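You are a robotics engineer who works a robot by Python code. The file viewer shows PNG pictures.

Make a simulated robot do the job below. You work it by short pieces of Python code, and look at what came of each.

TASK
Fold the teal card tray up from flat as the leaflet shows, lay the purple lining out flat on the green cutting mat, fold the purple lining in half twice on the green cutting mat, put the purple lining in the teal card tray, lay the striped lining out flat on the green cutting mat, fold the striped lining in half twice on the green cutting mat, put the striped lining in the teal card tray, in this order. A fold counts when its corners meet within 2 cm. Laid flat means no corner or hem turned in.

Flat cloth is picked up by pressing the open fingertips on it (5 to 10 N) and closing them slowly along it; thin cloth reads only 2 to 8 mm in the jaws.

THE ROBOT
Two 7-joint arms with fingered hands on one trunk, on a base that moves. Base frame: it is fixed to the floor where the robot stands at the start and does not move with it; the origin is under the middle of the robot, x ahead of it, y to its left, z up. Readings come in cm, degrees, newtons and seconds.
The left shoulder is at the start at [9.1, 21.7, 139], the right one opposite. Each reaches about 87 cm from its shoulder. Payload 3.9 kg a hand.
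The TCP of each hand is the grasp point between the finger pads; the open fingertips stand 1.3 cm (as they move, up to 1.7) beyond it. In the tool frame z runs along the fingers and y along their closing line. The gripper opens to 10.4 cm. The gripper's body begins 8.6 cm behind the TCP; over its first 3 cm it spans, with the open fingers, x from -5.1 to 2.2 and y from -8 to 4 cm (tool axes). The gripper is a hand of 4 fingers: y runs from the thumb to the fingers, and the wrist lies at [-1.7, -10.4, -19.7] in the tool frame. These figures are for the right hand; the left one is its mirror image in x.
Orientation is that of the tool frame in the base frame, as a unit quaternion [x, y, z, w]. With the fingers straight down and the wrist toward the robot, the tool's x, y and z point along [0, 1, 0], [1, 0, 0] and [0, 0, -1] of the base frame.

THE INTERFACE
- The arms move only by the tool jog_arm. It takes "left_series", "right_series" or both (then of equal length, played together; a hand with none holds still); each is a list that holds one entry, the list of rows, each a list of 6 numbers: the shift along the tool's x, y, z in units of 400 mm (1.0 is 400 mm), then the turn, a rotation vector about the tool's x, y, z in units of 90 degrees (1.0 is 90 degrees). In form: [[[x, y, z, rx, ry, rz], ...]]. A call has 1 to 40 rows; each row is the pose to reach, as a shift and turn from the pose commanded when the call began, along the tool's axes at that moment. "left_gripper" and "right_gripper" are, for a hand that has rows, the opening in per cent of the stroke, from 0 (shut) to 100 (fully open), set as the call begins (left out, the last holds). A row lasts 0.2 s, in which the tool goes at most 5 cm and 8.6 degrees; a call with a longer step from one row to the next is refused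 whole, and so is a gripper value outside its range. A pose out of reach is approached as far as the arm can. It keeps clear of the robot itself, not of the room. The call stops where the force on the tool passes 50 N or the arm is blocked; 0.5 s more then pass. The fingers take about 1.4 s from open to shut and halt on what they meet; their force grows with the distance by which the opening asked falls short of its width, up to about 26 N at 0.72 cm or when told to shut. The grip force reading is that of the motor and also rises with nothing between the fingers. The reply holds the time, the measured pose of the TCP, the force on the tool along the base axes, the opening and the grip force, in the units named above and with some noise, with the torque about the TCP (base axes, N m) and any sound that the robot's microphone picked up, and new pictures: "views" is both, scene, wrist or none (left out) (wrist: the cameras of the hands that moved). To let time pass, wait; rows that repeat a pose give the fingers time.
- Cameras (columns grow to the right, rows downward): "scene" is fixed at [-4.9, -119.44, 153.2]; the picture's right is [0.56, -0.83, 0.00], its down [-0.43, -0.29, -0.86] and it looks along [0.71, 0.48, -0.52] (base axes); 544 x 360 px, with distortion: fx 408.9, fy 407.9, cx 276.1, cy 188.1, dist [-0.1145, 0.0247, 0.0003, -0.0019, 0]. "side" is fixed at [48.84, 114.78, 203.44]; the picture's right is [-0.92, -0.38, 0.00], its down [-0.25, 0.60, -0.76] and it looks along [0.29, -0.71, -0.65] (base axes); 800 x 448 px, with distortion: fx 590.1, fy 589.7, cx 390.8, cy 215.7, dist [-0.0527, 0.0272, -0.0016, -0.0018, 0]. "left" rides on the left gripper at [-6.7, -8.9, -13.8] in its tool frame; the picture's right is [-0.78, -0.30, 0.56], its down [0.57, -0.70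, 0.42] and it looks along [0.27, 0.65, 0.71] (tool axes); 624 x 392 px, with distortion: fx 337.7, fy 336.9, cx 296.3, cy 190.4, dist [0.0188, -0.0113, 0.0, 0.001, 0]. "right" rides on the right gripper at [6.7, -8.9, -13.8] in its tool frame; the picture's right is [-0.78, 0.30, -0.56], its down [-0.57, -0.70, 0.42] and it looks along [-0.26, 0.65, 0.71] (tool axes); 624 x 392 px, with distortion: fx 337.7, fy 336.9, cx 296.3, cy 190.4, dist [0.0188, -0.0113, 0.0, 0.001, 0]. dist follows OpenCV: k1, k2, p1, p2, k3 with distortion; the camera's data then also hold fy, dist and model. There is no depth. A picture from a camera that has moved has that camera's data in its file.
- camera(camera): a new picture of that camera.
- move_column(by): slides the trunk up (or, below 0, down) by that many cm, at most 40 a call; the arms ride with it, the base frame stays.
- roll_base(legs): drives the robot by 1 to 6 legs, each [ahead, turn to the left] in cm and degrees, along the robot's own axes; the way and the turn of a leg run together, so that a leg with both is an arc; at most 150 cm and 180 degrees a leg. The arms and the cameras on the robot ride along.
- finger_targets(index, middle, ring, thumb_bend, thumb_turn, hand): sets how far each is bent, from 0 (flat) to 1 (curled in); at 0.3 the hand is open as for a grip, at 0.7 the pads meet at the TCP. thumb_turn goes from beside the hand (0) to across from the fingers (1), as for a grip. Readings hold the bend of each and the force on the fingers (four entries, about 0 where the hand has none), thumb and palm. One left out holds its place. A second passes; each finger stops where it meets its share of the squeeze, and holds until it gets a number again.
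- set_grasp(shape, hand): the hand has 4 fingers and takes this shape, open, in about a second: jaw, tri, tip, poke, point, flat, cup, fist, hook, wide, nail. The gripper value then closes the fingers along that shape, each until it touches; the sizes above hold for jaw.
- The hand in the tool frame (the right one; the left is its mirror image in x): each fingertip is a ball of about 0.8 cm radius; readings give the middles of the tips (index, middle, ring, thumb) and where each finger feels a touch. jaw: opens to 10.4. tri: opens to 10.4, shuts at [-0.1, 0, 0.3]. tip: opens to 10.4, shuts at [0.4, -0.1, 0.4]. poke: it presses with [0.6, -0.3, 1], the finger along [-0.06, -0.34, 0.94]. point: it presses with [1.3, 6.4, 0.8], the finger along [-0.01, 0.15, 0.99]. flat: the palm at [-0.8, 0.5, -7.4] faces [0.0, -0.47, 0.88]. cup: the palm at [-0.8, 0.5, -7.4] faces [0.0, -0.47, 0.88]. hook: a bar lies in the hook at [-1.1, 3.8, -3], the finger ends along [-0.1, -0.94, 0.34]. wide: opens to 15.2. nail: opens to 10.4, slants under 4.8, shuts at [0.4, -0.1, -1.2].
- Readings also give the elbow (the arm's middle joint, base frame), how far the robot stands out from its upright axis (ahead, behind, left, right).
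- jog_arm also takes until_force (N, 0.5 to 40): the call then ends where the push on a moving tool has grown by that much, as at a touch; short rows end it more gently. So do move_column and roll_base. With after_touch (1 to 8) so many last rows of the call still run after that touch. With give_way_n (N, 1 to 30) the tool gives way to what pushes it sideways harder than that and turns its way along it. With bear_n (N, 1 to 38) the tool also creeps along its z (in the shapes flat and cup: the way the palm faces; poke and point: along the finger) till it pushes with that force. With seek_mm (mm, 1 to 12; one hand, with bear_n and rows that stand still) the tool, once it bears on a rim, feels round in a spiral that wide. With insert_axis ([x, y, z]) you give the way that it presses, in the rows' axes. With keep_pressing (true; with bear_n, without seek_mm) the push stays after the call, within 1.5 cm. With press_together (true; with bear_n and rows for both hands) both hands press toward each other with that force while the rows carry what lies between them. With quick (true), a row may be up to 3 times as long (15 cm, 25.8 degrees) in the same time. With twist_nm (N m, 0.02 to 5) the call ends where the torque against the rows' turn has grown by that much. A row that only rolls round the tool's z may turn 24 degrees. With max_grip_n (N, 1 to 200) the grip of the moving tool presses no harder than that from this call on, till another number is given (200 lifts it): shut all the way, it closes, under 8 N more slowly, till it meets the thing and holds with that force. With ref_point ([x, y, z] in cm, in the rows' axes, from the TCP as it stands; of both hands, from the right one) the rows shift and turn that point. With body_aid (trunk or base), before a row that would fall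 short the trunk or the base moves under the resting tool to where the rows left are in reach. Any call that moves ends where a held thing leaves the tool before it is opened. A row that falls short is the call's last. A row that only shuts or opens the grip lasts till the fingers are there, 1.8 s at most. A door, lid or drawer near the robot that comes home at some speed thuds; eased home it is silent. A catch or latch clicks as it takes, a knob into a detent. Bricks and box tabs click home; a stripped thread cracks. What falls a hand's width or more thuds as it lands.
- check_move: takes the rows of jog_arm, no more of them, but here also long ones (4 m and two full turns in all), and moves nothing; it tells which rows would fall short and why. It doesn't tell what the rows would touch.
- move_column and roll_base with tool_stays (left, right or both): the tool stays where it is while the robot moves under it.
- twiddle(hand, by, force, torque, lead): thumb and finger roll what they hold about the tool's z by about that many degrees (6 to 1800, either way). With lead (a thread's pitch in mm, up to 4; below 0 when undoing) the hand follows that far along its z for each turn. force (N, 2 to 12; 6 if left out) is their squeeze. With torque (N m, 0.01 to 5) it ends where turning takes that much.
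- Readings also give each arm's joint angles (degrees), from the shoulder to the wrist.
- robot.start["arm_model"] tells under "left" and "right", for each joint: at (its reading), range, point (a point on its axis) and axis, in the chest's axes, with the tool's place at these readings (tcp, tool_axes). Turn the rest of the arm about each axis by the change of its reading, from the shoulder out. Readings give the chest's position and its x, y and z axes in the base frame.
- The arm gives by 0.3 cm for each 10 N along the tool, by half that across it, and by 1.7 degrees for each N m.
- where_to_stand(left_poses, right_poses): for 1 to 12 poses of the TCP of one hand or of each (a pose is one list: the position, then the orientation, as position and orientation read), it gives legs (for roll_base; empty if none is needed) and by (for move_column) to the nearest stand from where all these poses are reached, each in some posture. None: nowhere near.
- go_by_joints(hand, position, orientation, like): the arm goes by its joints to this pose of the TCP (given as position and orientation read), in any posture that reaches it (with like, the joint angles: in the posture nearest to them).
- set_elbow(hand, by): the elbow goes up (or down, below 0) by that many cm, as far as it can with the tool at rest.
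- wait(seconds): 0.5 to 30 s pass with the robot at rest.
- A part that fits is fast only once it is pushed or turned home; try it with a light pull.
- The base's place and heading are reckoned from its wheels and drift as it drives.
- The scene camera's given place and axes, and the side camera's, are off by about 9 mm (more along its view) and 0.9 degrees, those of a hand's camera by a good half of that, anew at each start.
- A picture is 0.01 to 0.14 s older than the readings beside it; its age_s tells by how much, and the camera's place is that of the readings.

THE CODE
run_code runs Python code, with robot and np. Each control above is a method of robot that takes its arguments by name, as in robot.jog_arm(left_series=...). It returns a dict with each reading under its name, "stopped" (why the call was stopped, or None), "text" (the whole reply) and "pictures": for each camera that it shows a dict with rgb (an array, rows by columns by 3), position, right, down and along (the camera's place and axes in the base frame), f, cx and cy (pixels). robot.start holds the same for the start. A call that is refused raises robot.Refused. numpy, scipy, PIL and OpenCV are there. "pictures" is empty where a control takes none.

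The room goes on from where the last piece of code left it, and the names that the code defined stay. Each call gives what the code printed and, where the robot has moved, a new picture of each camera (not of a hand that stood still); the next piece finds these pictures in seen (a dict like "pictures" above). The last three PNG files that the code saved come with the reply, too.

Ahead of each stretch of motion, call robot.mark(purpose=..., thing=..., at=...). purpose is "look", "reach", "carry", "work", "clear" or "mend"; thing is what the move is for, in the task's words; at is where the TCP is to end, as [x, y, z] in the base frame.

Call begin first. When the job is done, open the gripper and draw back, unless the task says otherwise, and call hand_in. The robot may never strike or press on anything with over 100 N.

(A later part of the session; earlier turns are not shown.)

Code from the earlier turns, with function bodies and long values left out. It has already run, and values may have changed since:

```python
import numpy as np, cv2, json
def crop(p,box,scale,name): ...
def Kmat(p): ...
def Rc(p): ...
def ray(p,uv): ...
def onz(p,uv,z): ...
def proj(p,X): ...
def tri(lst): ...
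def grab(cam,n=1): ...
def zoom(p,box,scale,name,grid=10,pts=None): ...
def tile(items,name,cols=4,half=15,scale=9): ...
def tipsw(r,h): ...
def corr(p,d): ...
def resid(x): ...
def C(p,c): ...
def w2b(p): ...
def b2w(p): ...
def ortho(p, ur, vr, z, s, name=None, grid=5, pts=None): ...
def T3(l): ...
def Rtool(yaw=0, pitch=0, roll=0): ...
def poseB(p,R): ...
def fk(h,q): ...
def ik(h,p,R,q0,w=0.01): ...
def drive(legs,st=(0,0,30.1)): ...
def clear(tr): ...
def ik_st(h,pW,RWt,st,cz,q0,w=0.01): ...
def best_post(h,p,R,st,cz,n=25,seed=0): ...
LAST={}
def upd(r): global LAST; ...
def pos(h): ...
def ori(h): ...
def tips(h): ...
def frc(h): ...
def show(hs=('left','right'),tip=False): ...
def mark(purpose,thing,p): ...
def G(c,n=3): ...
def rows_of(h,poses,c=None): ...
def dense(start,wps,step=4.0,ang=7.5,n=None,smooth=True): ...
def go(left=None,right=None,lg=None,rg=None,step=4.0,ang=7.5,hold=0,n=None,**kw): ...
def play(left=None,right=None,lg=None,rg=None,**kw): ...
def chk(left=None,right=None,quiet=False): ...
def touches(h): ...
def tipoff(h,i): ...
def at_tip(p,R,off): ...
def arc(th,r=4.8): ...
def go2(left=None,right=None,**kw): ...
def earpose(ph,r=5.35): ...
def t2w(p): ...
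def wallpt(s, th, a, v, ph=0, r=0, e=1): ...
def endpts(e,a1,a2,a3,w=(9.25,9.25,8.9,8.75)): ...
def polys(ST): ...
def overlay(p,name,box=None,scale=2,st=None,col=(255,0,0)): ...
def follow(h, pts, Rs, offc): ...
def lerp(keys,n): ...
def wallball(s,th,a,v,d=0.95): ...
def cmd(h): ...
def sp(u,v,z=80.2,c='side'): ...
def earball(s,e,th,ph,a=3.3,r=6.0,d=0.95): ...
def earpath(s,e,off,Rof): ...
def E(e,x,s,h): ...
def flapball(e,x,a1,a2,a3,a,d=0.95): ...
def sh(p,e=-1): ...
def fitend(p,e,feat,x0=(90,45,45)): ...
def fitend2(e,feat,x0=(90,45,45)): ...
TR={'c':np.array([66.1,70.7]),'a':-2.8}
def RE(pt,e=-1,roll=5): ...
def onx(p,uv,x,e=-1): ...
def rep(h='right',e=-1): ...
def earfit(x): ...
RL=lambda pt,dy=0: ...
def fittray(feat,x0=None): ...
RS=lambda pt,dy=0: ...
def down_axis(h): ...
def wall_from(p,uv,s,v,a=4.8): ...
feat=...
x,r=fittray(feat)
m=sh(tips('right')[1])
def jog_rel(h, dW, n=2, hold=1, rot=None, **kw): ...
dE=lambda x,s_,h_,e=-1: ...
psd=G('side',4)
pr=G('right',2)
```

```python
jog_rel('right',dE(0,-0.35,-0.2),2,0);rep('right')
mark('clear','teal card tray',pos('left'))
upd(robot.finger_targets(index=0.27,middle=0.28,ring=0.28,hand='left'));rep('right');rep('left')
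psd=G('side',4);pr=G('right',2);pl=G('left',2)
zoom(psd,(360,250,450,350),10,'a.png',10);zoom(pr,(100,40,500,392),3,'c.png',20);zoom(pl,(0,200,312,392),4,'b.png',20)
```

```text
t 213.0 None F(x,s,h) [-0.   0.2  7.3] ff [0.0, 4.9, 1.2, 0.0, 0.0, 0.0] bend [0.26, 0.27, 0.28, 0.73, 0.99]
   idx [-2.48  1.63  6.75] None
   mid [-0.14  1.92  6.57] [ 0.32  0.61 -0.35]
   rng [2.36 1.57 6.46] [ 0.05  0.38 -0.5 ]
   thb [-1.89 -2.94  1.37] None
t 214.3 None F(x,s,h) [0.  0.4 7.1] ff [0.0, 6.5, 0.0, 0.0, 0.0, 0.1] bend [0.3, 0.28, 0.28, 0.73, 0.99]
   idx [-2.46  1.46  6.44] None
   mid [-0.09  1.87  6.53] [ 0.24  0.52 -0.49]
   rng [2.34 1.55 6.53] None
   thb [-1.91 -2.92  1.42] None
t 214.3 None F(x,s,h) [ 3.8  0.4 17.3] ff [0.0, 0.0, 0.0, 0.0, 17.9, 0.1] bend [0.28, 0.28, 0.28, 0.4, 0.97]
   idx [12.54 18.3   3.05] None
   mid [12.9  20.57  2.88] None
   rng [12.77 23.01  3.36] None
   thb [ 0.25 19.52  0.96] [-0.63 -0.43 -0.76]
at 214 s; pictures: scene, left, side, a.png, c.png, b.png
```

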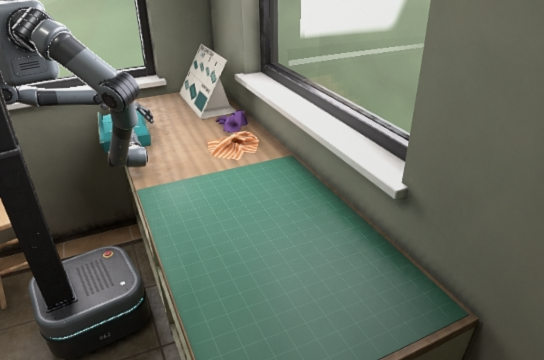

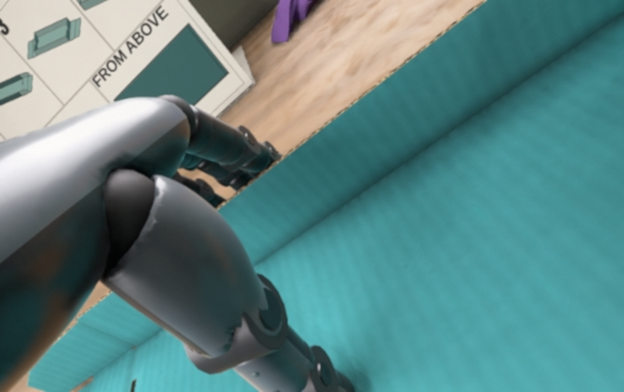

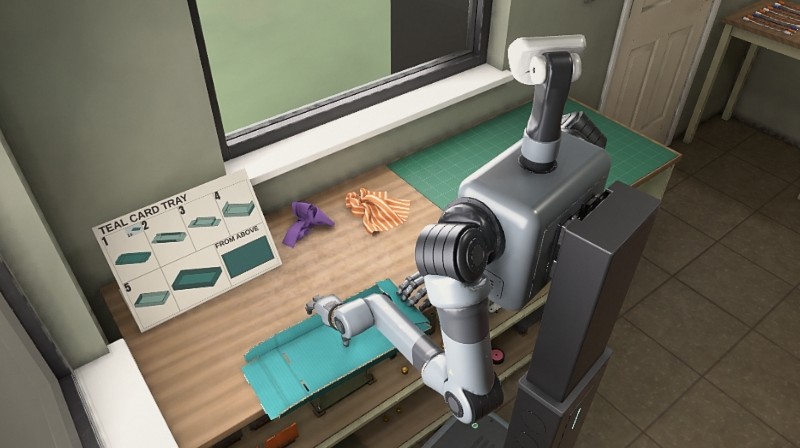

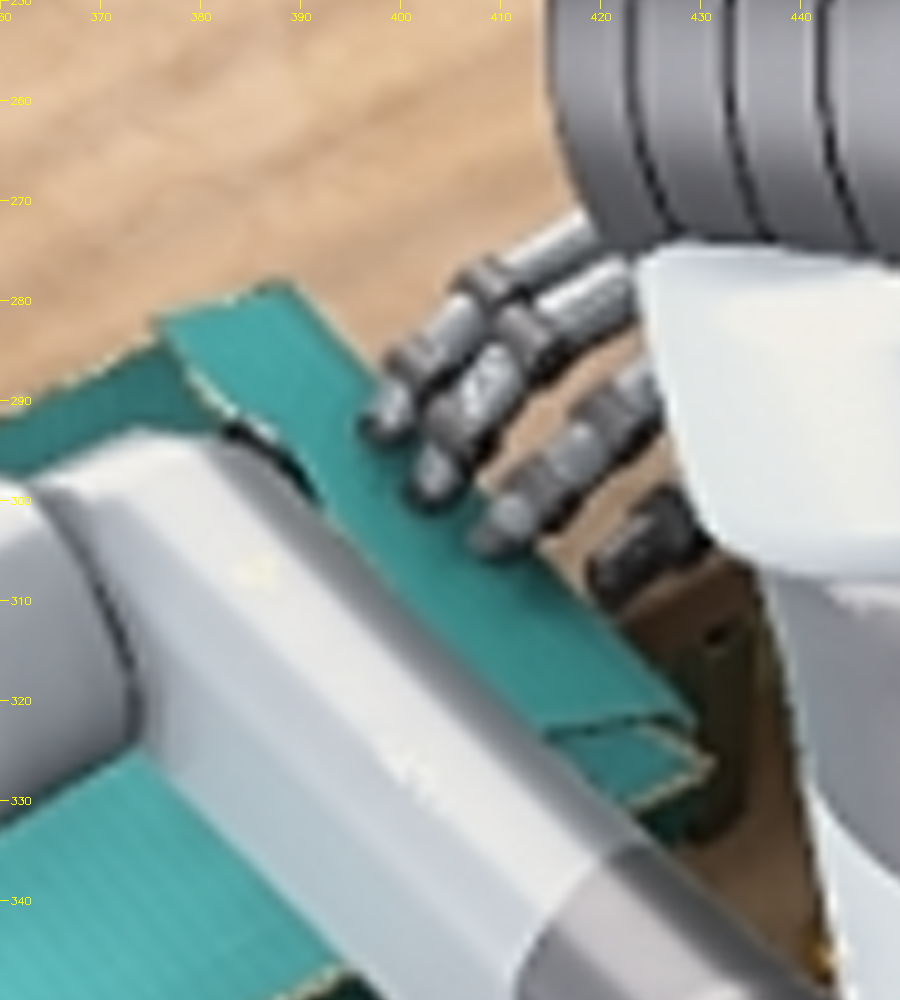

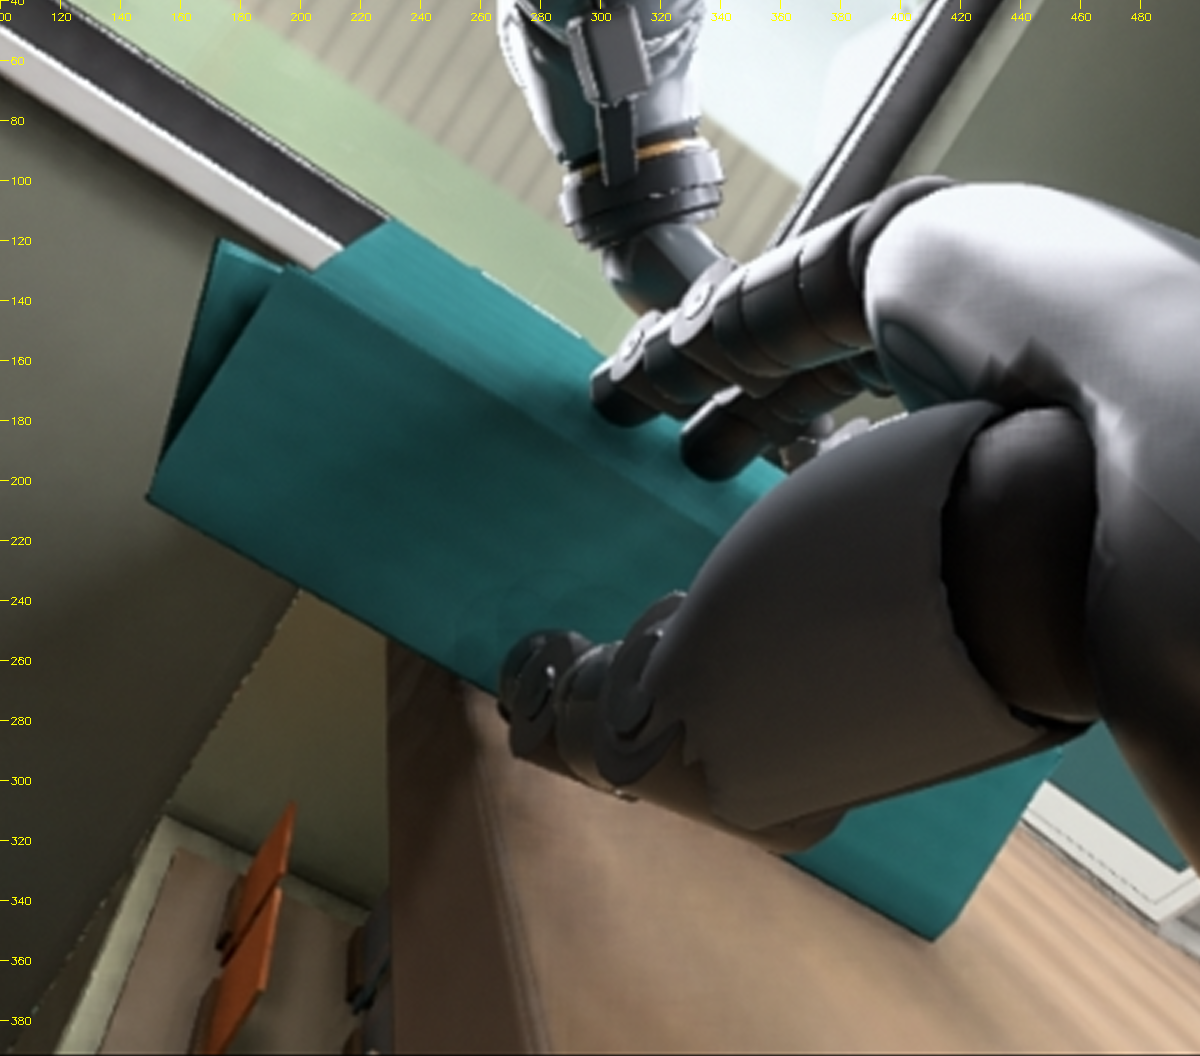

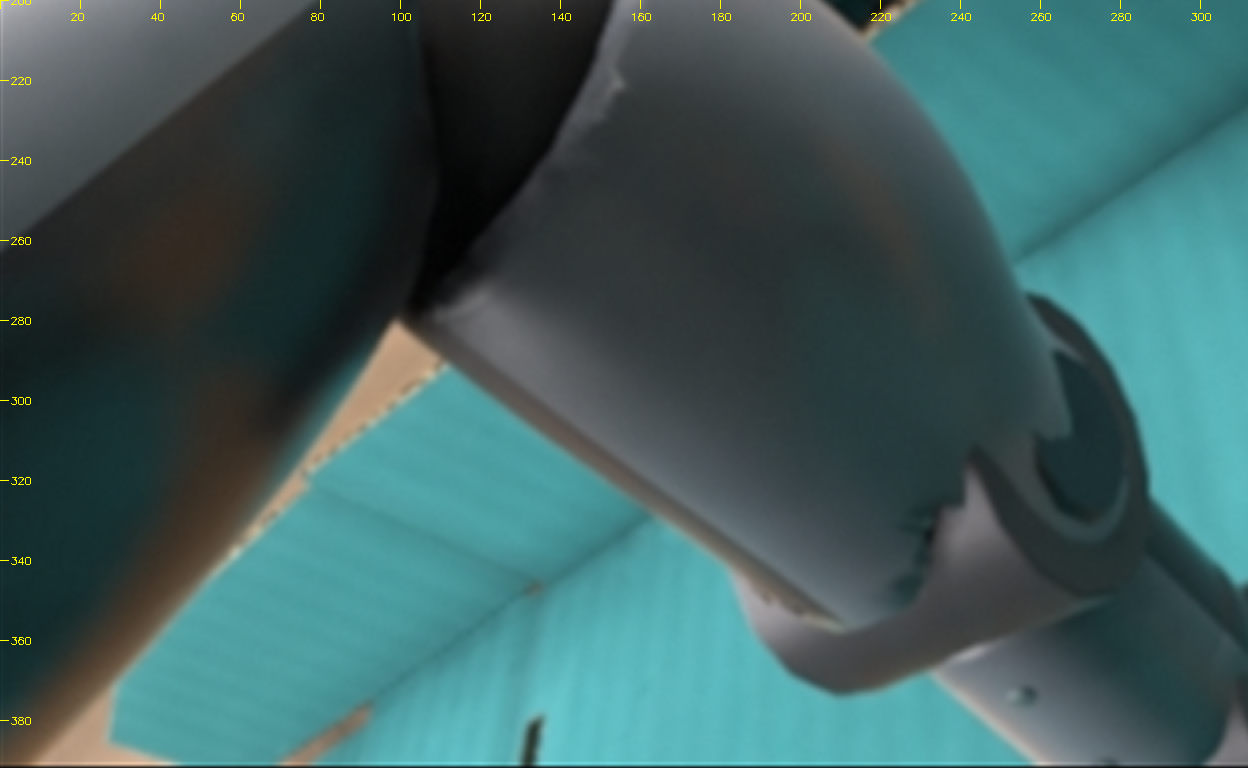

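```python
om=np.array([1.18,6.4,0.16])
pN=at_tip(E(-1,-0.1,21,1.5),RS(-12),om)
p0=pos('left')
P=[(p0+[0,0,2.5],RS(11)),(p0+[-1.5,0,4.6],RS(5)),(pN[0]+[2.0,0,4.0],RS(-9)),(pN[0]+[0,0,2.6],RS(-12)),pN]
for w in dense(cmd('left'),P,2.5): print(np.round(w[0],1),[sh(w[0]+w[1].apply(o)).tolist() for o in (om,(0,-6.4,0))])
mark('reach','teal card tray',pN[0])
go2(left=P,lg=73,step=2.5);rep('left');rep('right')
```

```text
[72.8 77.1 83.9] [[12.96, 20.68, 4.92], [0.39, 19.5, 2.52]]
[72.  77.1 85.9] [[12.17, 20.65, 6.44], [-0.54, 19.47, 4.92]]
[70.2 77.2 86.8] [[10.43, 20.67, 6.91], [-2.35, 19.49, 6.33]]
[68.  77.4 86.9] [[8.2, 20.78, 6.62], [-4.6, 19.6, 6.77]]
[65.8 77.6 87. ] [[5.95, 20.89, 6.33], [-6.82, 19.71, 7.22]]
[63.5 77.8 87.1] [[3.68, 21.0, 6.04], [-9.02, 19.82, 7.66]]
[61.4 78.  86.8] [[1.49, 21.06, 5.43], [-11.1, 19.88, 7.74]]
[59.9 78.  85.4] [[-0.1, 21.0, 3.74], [-12.59, 19.82, 6.55]]
[59.9 78.  83.1] [[-0.1, 21.0, 1.5], [-12.59, 19.82, 4.32]]
t 216.6 None F(x,s,h) [ 0.2 -0.3  0.6] ff [0.0, 0.2, 0.0, 0.1, 0.0, 0.0] bend [0.29, 0.28, 0.28, 0.22, 0.97]
   idx [-0.68 18.49  1.18] None
   mid [-0.38 20.75  1.13] None
   rng [-0.27 23.26  1.52] None
   thb [-12.65  19.66   4.1 ] None
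t 216.6 None F(x,s,h) [ 1.  -1.4  5.4] ff [0.1, 5.1, 0.0, 0.1, 0.1, 0.0] bend [0.29, 0.28, 0.28, 0.73, 0.99]
   idx [-2.46  1.46  6.34] None
   mid [-0.09  1.88  6.43] [ 0.13  0.44 -0.55]
   rng [2.34 1.56 6.44] None
   thb [-1.9  -2.94  1.34] None
at 217 s; pictures: scene, left, side
```

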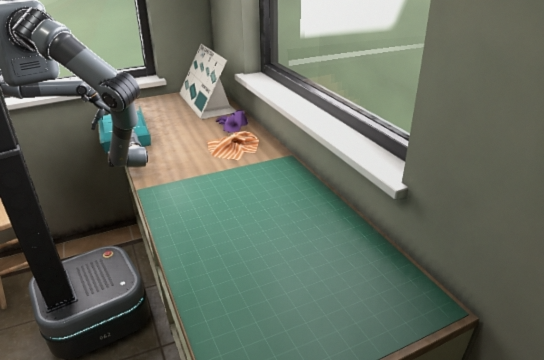

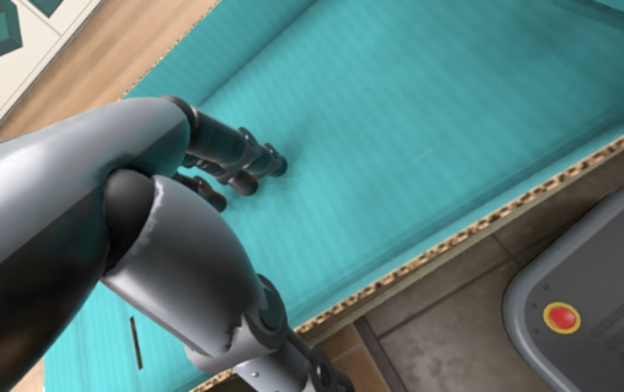

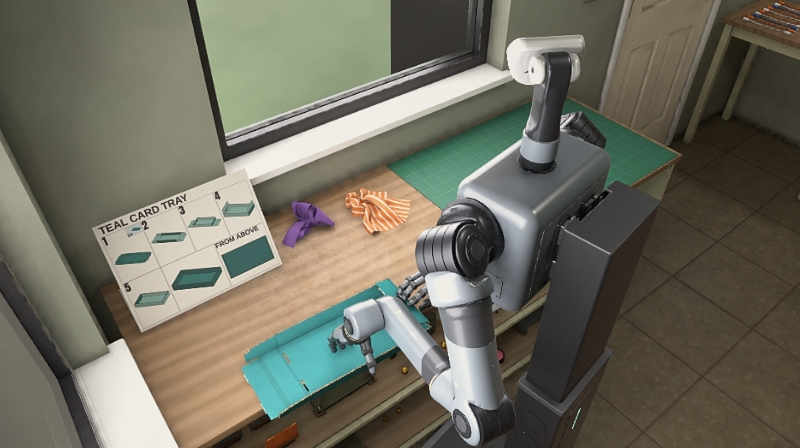

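```python
mark('work','teal card tray',pos('left')+[0,0,-0.6])
jog_rel('left',[0.1,0,-0.5],1,4,bear_n=20,insert_axis=down_axis('left'),keep_pressing=True);rep('left')
upd(robot.finger_targets(thumb_bend=0.45,hand='left'));rep('left');rep('right')
psd=G('side',4);pr=G('right',2);pl=G('left',2)
zoom(psd,(330,250,450,380),8,'a.png',10);zoom(pr,(100,40,500,392),3,'c.png',20);zoom(pl,(0,0,624,392),2,'b.png',20)
```

```text
t 218.1 None F(x,s,h) [-5.7 -0.5 21.2] ff [0.0, 21.2, 0.1, 0.1, 0.0, 0.0] bend [0.29, 0.3, 0.28, 0.22, 0.97]
   idx [-0.31 18.59  1.08] None
   mid [-0.26 20.91  1.05] [ 0.14 -0.09 -0.95]
   rng [ 0.1  23.36  1.51] None
   thb [-12.45  19.78   3.56] None
t 219.4 None F(x,s,h) [-9.3  0.4 23.6] ff [0.0, 20.8, 0.1, 0.0, 2.8, 0.0] bend [0.28, 0.29, 0.28, 0.43, 0.98]
   idx [-0.24 18.47  1.04] None
   mid [-0.25 20.85  1.05] [ 0.03 -0.17 -0.88]
   rng [-0.   23.31  1.53] None
   thb [-10.27  19.35   2.81] [0.58 0.09 1.95]
t 219.4 None F(x,s,h) [ 1.3 -1.9  4.3] ff [0.1, 3.4, 0.6, 0.0, 0.1, 0.1] bend [0.28, 0.28, 0.28, 0.73, 0.99]
   idx [-2.6   1.17  6.46] None
   mid [-0.28  1.56  6.31] [ 0.35  0.57 -0.37]
   rng [2.23 1.39 6.35] [ 0.08  0.18 -0.68]
   thb [-1.97 -3.28  1.16] None
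at 220 s; pictures: scene, left, side, a.png, c.png, b.png
```

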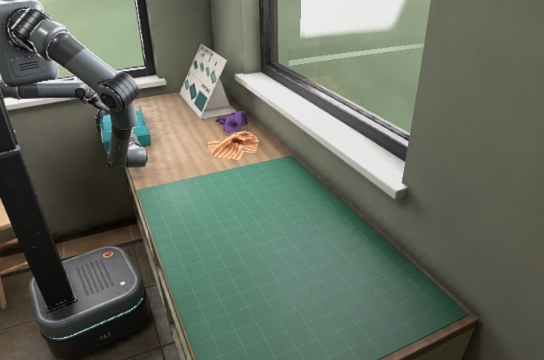

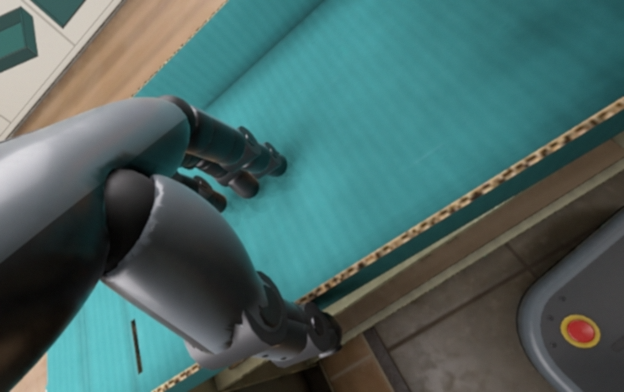

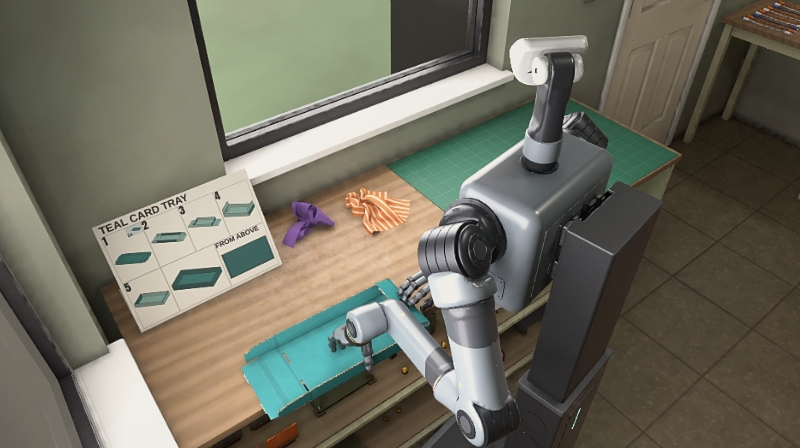

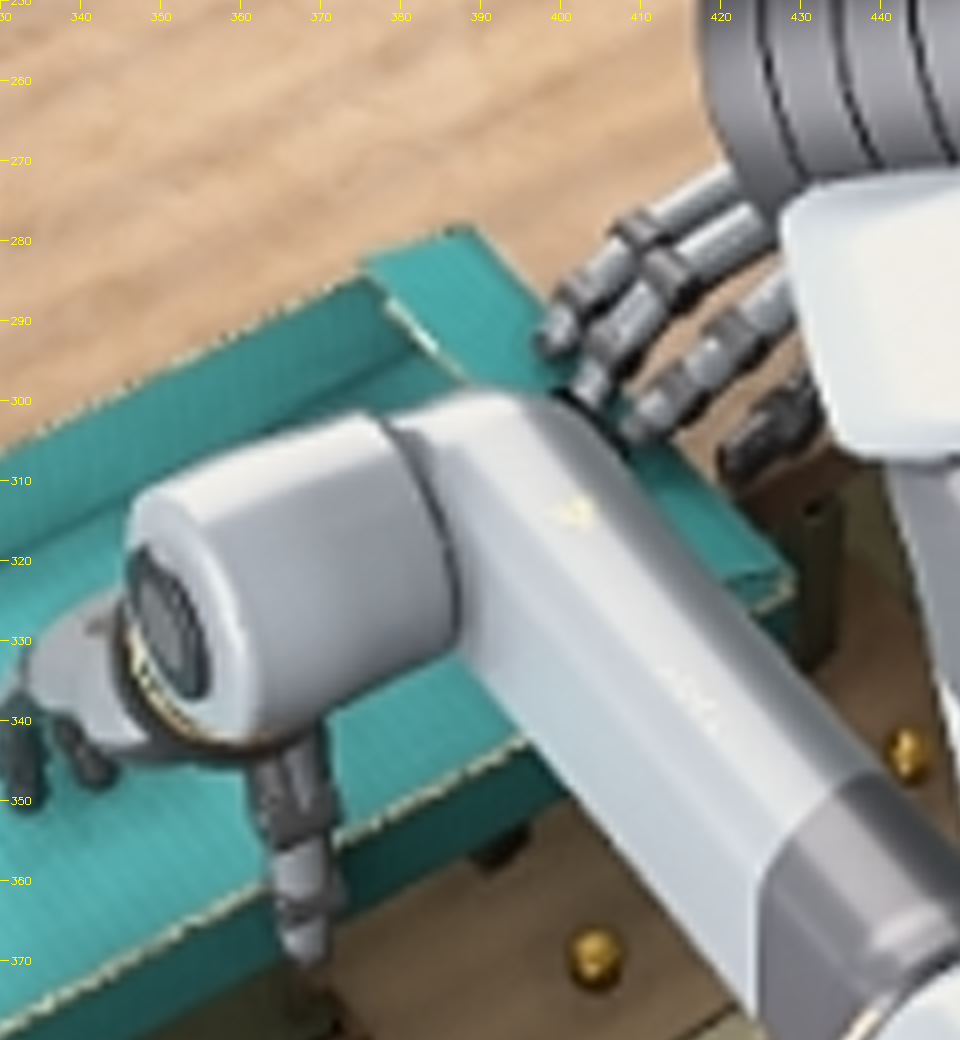

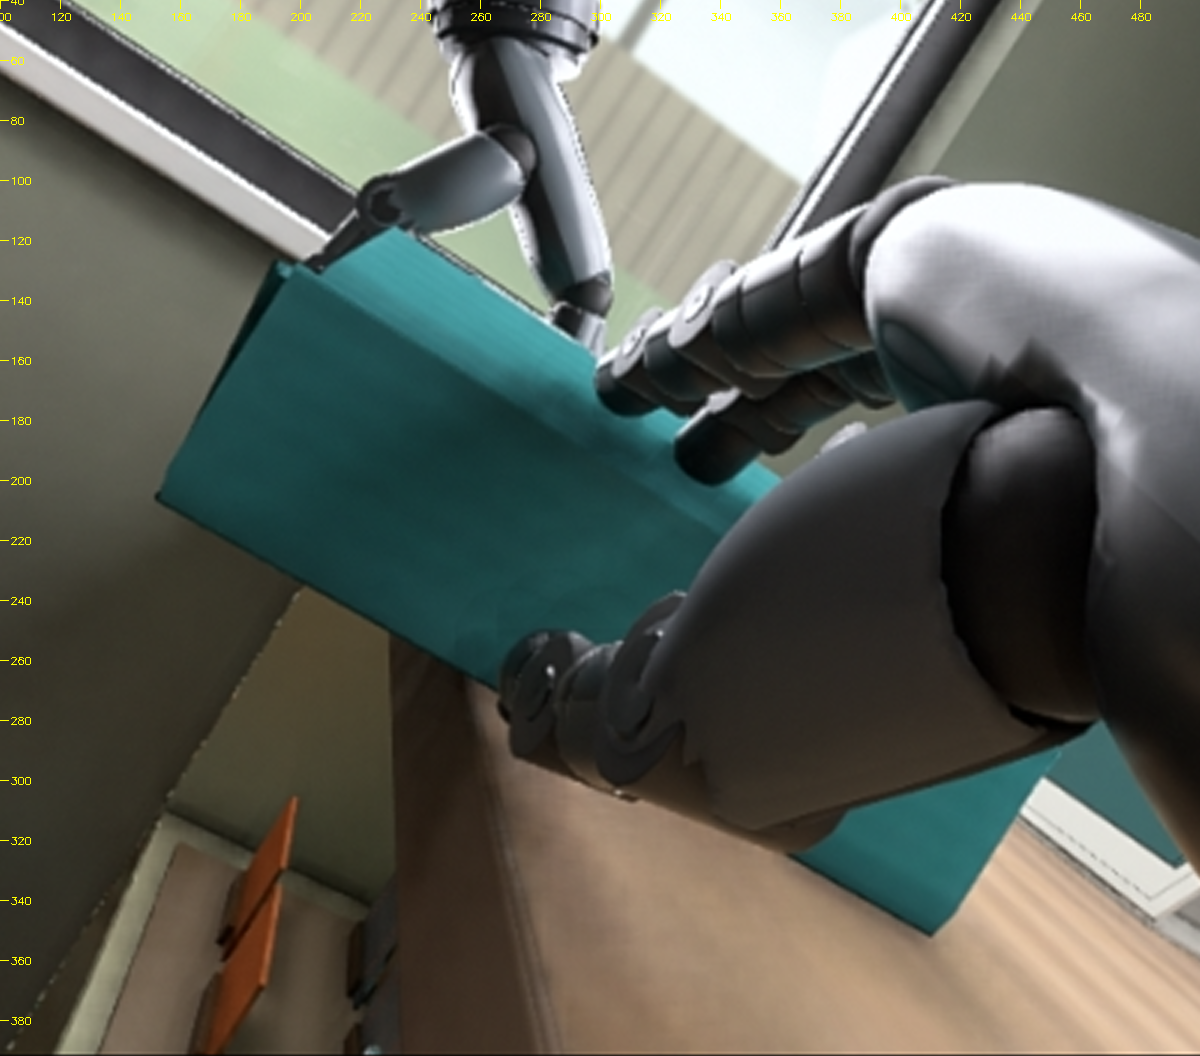

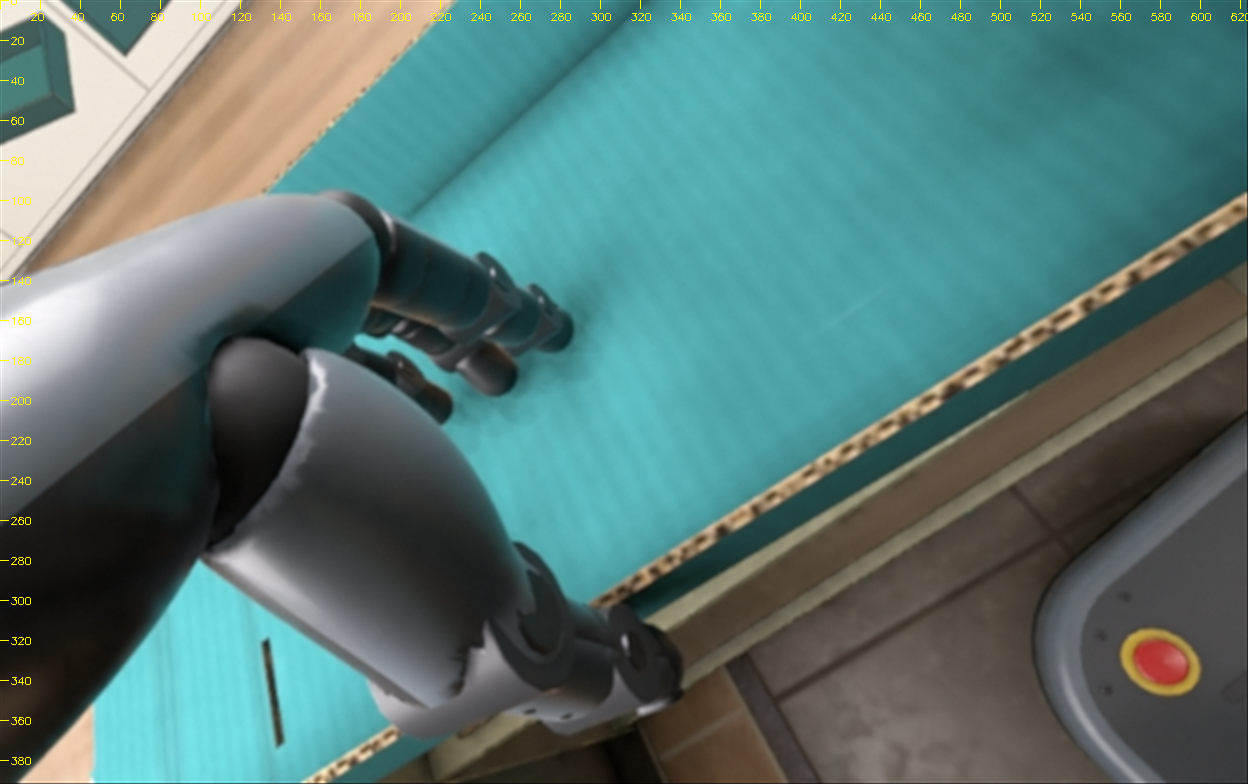

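```python
upd(robot.finger_targets(thumb_bend=0.49,hand='left'));rep('left');rep('right')
psd=G('side',6);pr=G('right',3);psc=G('scene',6)
zoom(psd,(365,265,445,345),12,'a.png',10);zoom(pr,(130,90,290,230),7,'c.png',10);zoom(psc,(85,95,165,175),11,'b.png',10)
```

```text
t 221.4 None F(x,s,h) [-1.4  0.1 18.8] ff [0.1, 18.0, 0.0, 0.1, 0.0, 0.0] bend [0.3, 0.31, 0.28, 0.44, 0.98]
   idx [-0.16 18.57  0.97] None
   mid [-0.19 20.92  1.04] [ 0.01 -0.18 -0.88]
   rng [ 0.22 23.35  1.44] None
   thb [-10.49  19.52   2.9 ] None
t 221.4 None F(x,s,h) [ 0.3 -1.1  3.5] ff [0.0, 4.4, 0.1, 0.0, 0.0, 0.0] bend [0.28, 0.28, 0.28, 0.73, 0.99]
   idx [-2.56  1.17  6.49] None
   mid [-0.19  1.64  6.13] [ 0.11  0.29 -0.42]
   rng [2.19 1.33 6.32] None
   thb [-1.93 -3.26  1.18] None
at 222 s; pictures: scene, left, side, a.png, c.png, b.png
```

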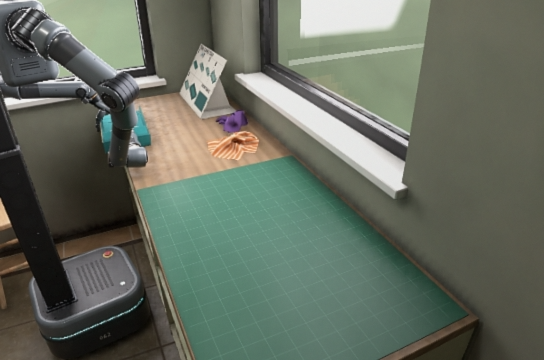

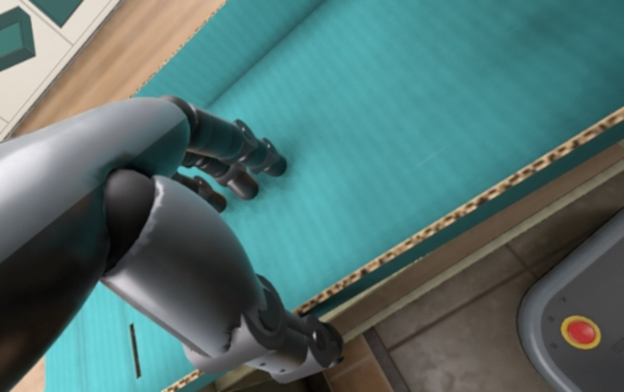

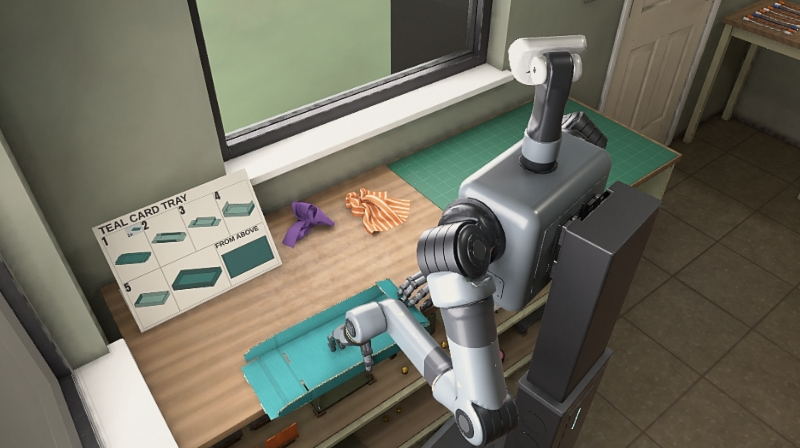

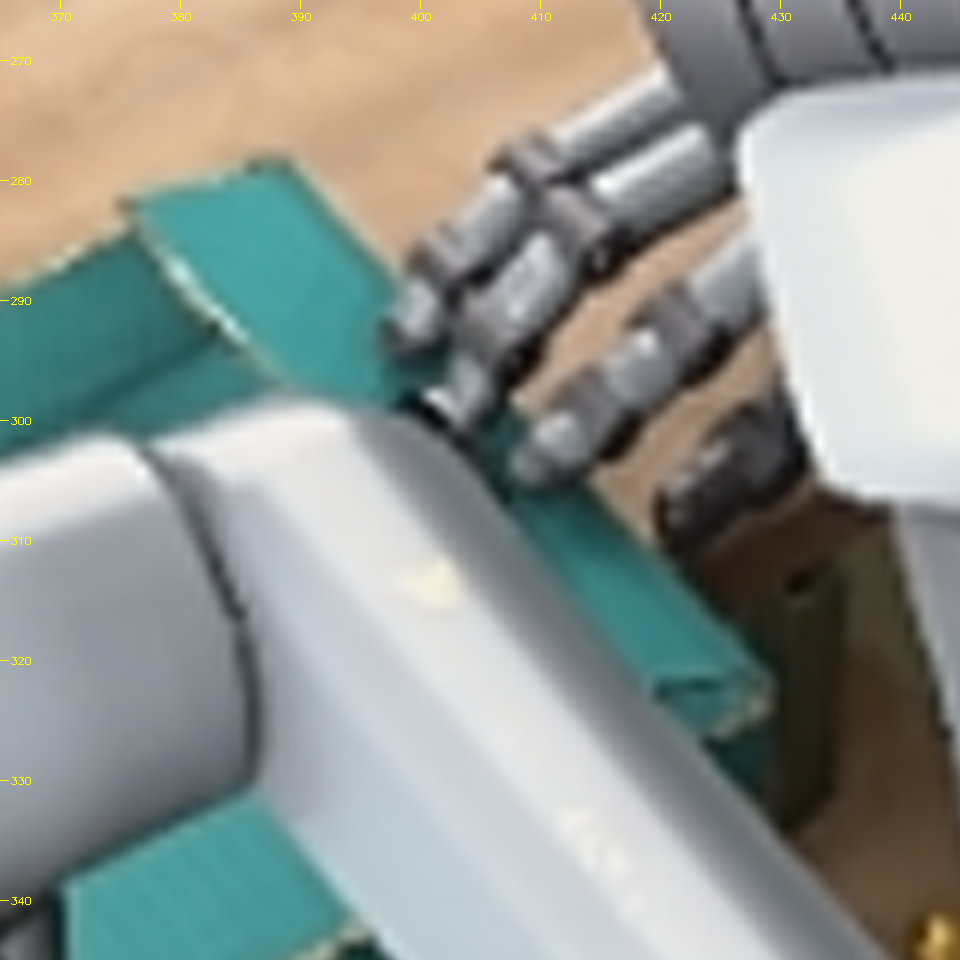

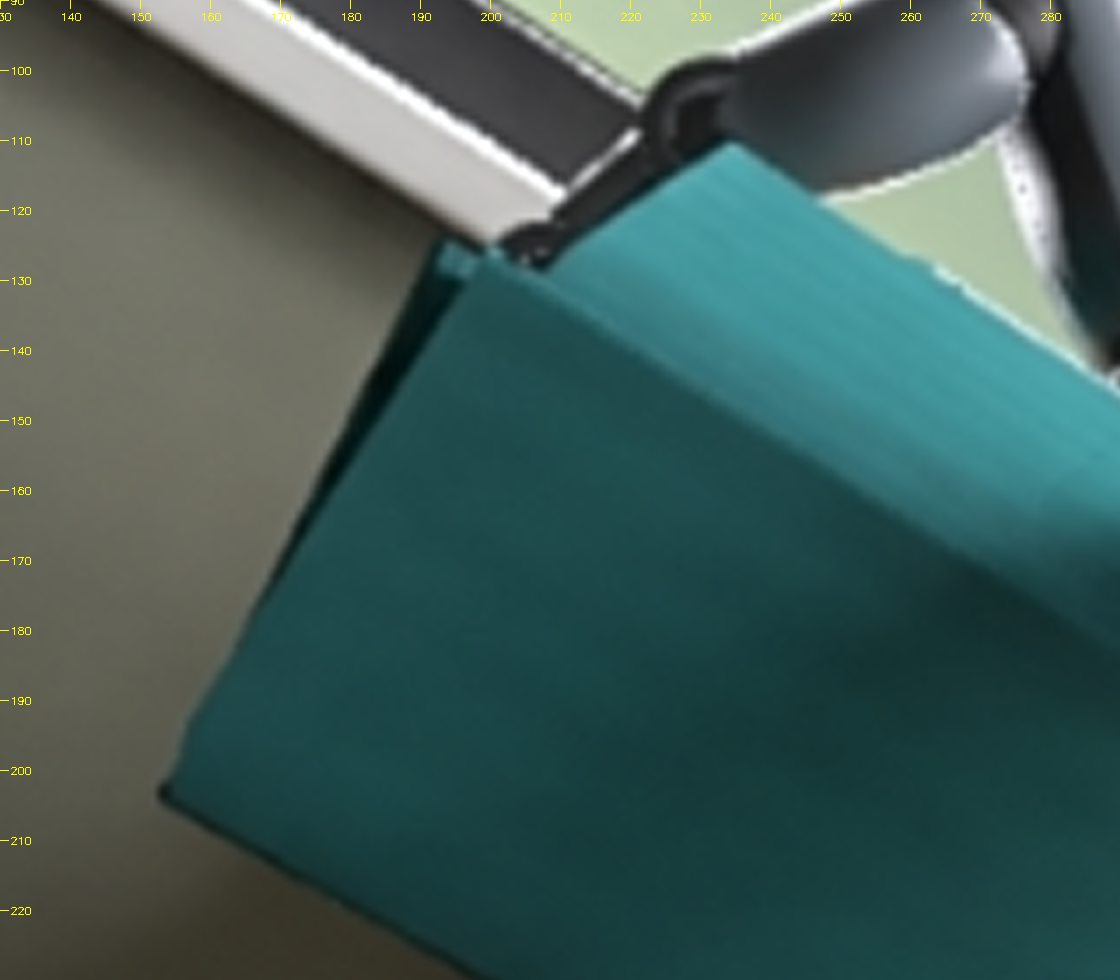

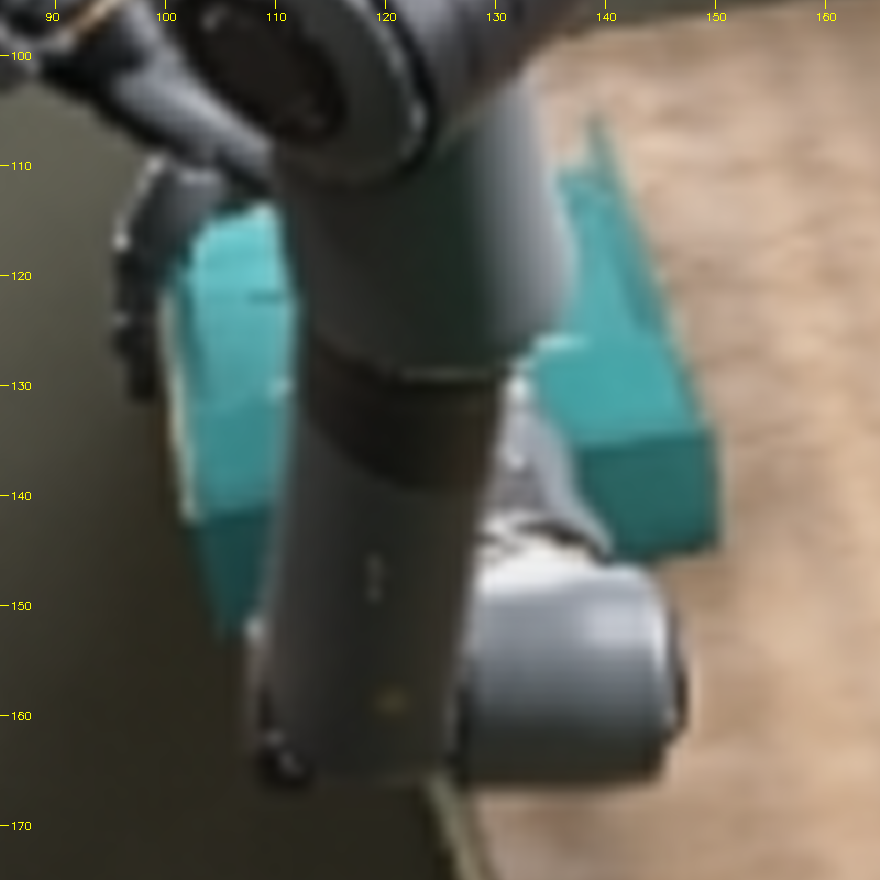

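```python
mark('work','teal card tray',pos('right'))
upd(robot.finger_targets(thumb_bend=0.92,hand='right'));rep('right');print(LAST['right_fingertips'],np.round(ori('right').as_matrix(),3))
print(np.round((RE(47).inv()*ori('right')).as_rotvec(degrees=True),1))
```

```text
t 223.0 None F(x,s,h) [ 0.2 -0.3  4.6] ff [0.0, 3.7, 0.6, 0.0, 0.0, 0.1] bend [0.28, 0.28, 0.28, 0.9, 0.98]
   idx [-2.58  1.19  6.43] None
   mid [-0.16  1.59  6.35] [ 0.28  0.53 -0.43]
   rng [2.19 1.44 6.37] [ 0.02  0.21 -0.59]
   thb [-2.34 -2.72  5.19] None
[[1.34, 6.24, 0.04], [-1.09, 6.46, 0.2], [-3.43, 6.38, -0.11], [1.25, 2.7, -2.03]] [[-0.998  0.03  -0.048]
 [-0.016  0.671  0.741]
 [ 0.055  0.741 -0.669]]
[-0.8 -0.5  0.1]
at 223 s; pictures: scene, right, side
```

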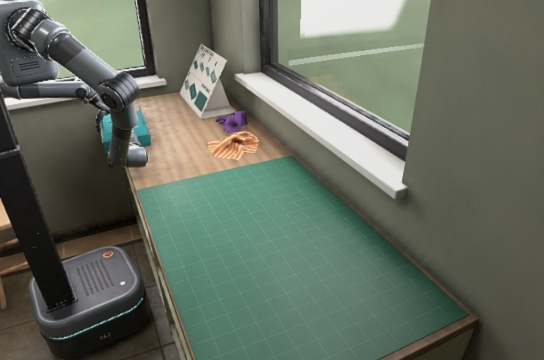

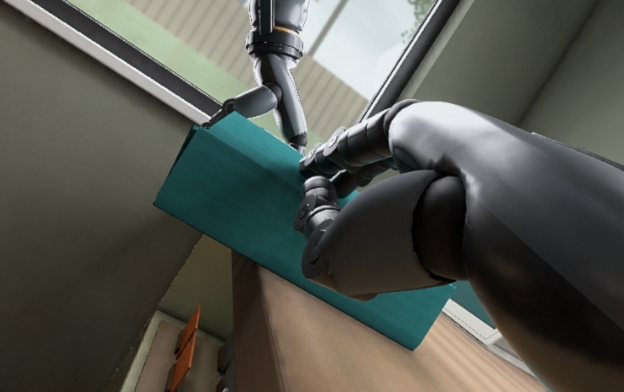

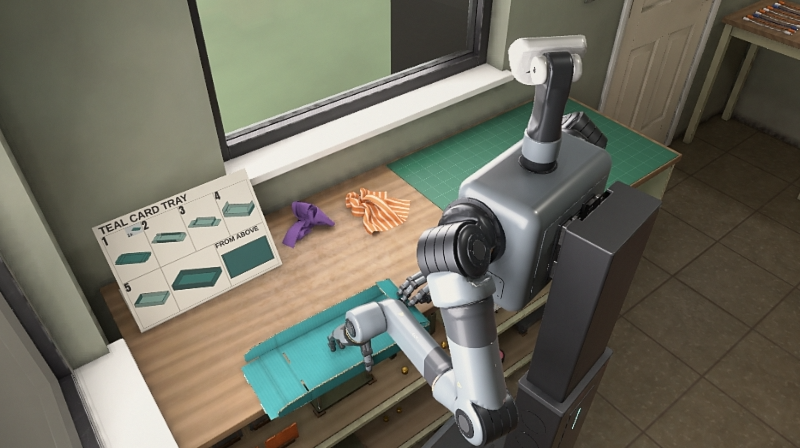

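```python
offm=tipoff('right',1)
path=[(2.0,6.0,43),(2.6,5.6,34),(3.1,5.0,20)]
P=[at_tip(E(-1,-0.1,s_,h_),RE(pt),offm) for s_,h_,pt in path]
mark('work','teal card tray',P[-1][0])
go2(right=P,step=0.8,ang=3.5,until_force=16,hold=1);rep('right');rep('left')
psd=G('side',4);pr=G('right',2)
zoom(psd,(365,265,445,345),12,'a.png',10);zoom(pr,(0,0,624,392),2,'c.png',20)
```

```text
t 225.3 None F(x,s,h) [-0.7 -0.9  3. ] ff [0.9, 0.1, 2.0, 0.1, 0.0, 0.0] bend [0.28, 0.26, 0.27, 0.9, 0.98]
   idx [-2.53  2.79  5.55] [ 0.07 -0.09 -0.75]
   mid [-0.05  3.22  5.47] None
   rng [2.24 3.   5.35] [ 0.12 -0.06 -0.55]
   thb [-2.27 -1.24  6.25] None
t 225.3 None F(x,s,h) [-0.4 -0.3 17.2] ff [0.0, 17.6, 0.0, 0.0, 0.0, 0.0] bend [0.3, 0.31, 0.28, 0.44, 0.98]
   idx [-0.15 18.58  0.97] None
   mid [-0.18 20.93  1.04] [-0.04 -0.08 -0.84]
   rng [ 0.23 23.36  1.44] None
   thb [-10.48  19.52   2.9 ] None
at 225 s; pictures: scene, right, side, a.png, c.png
```

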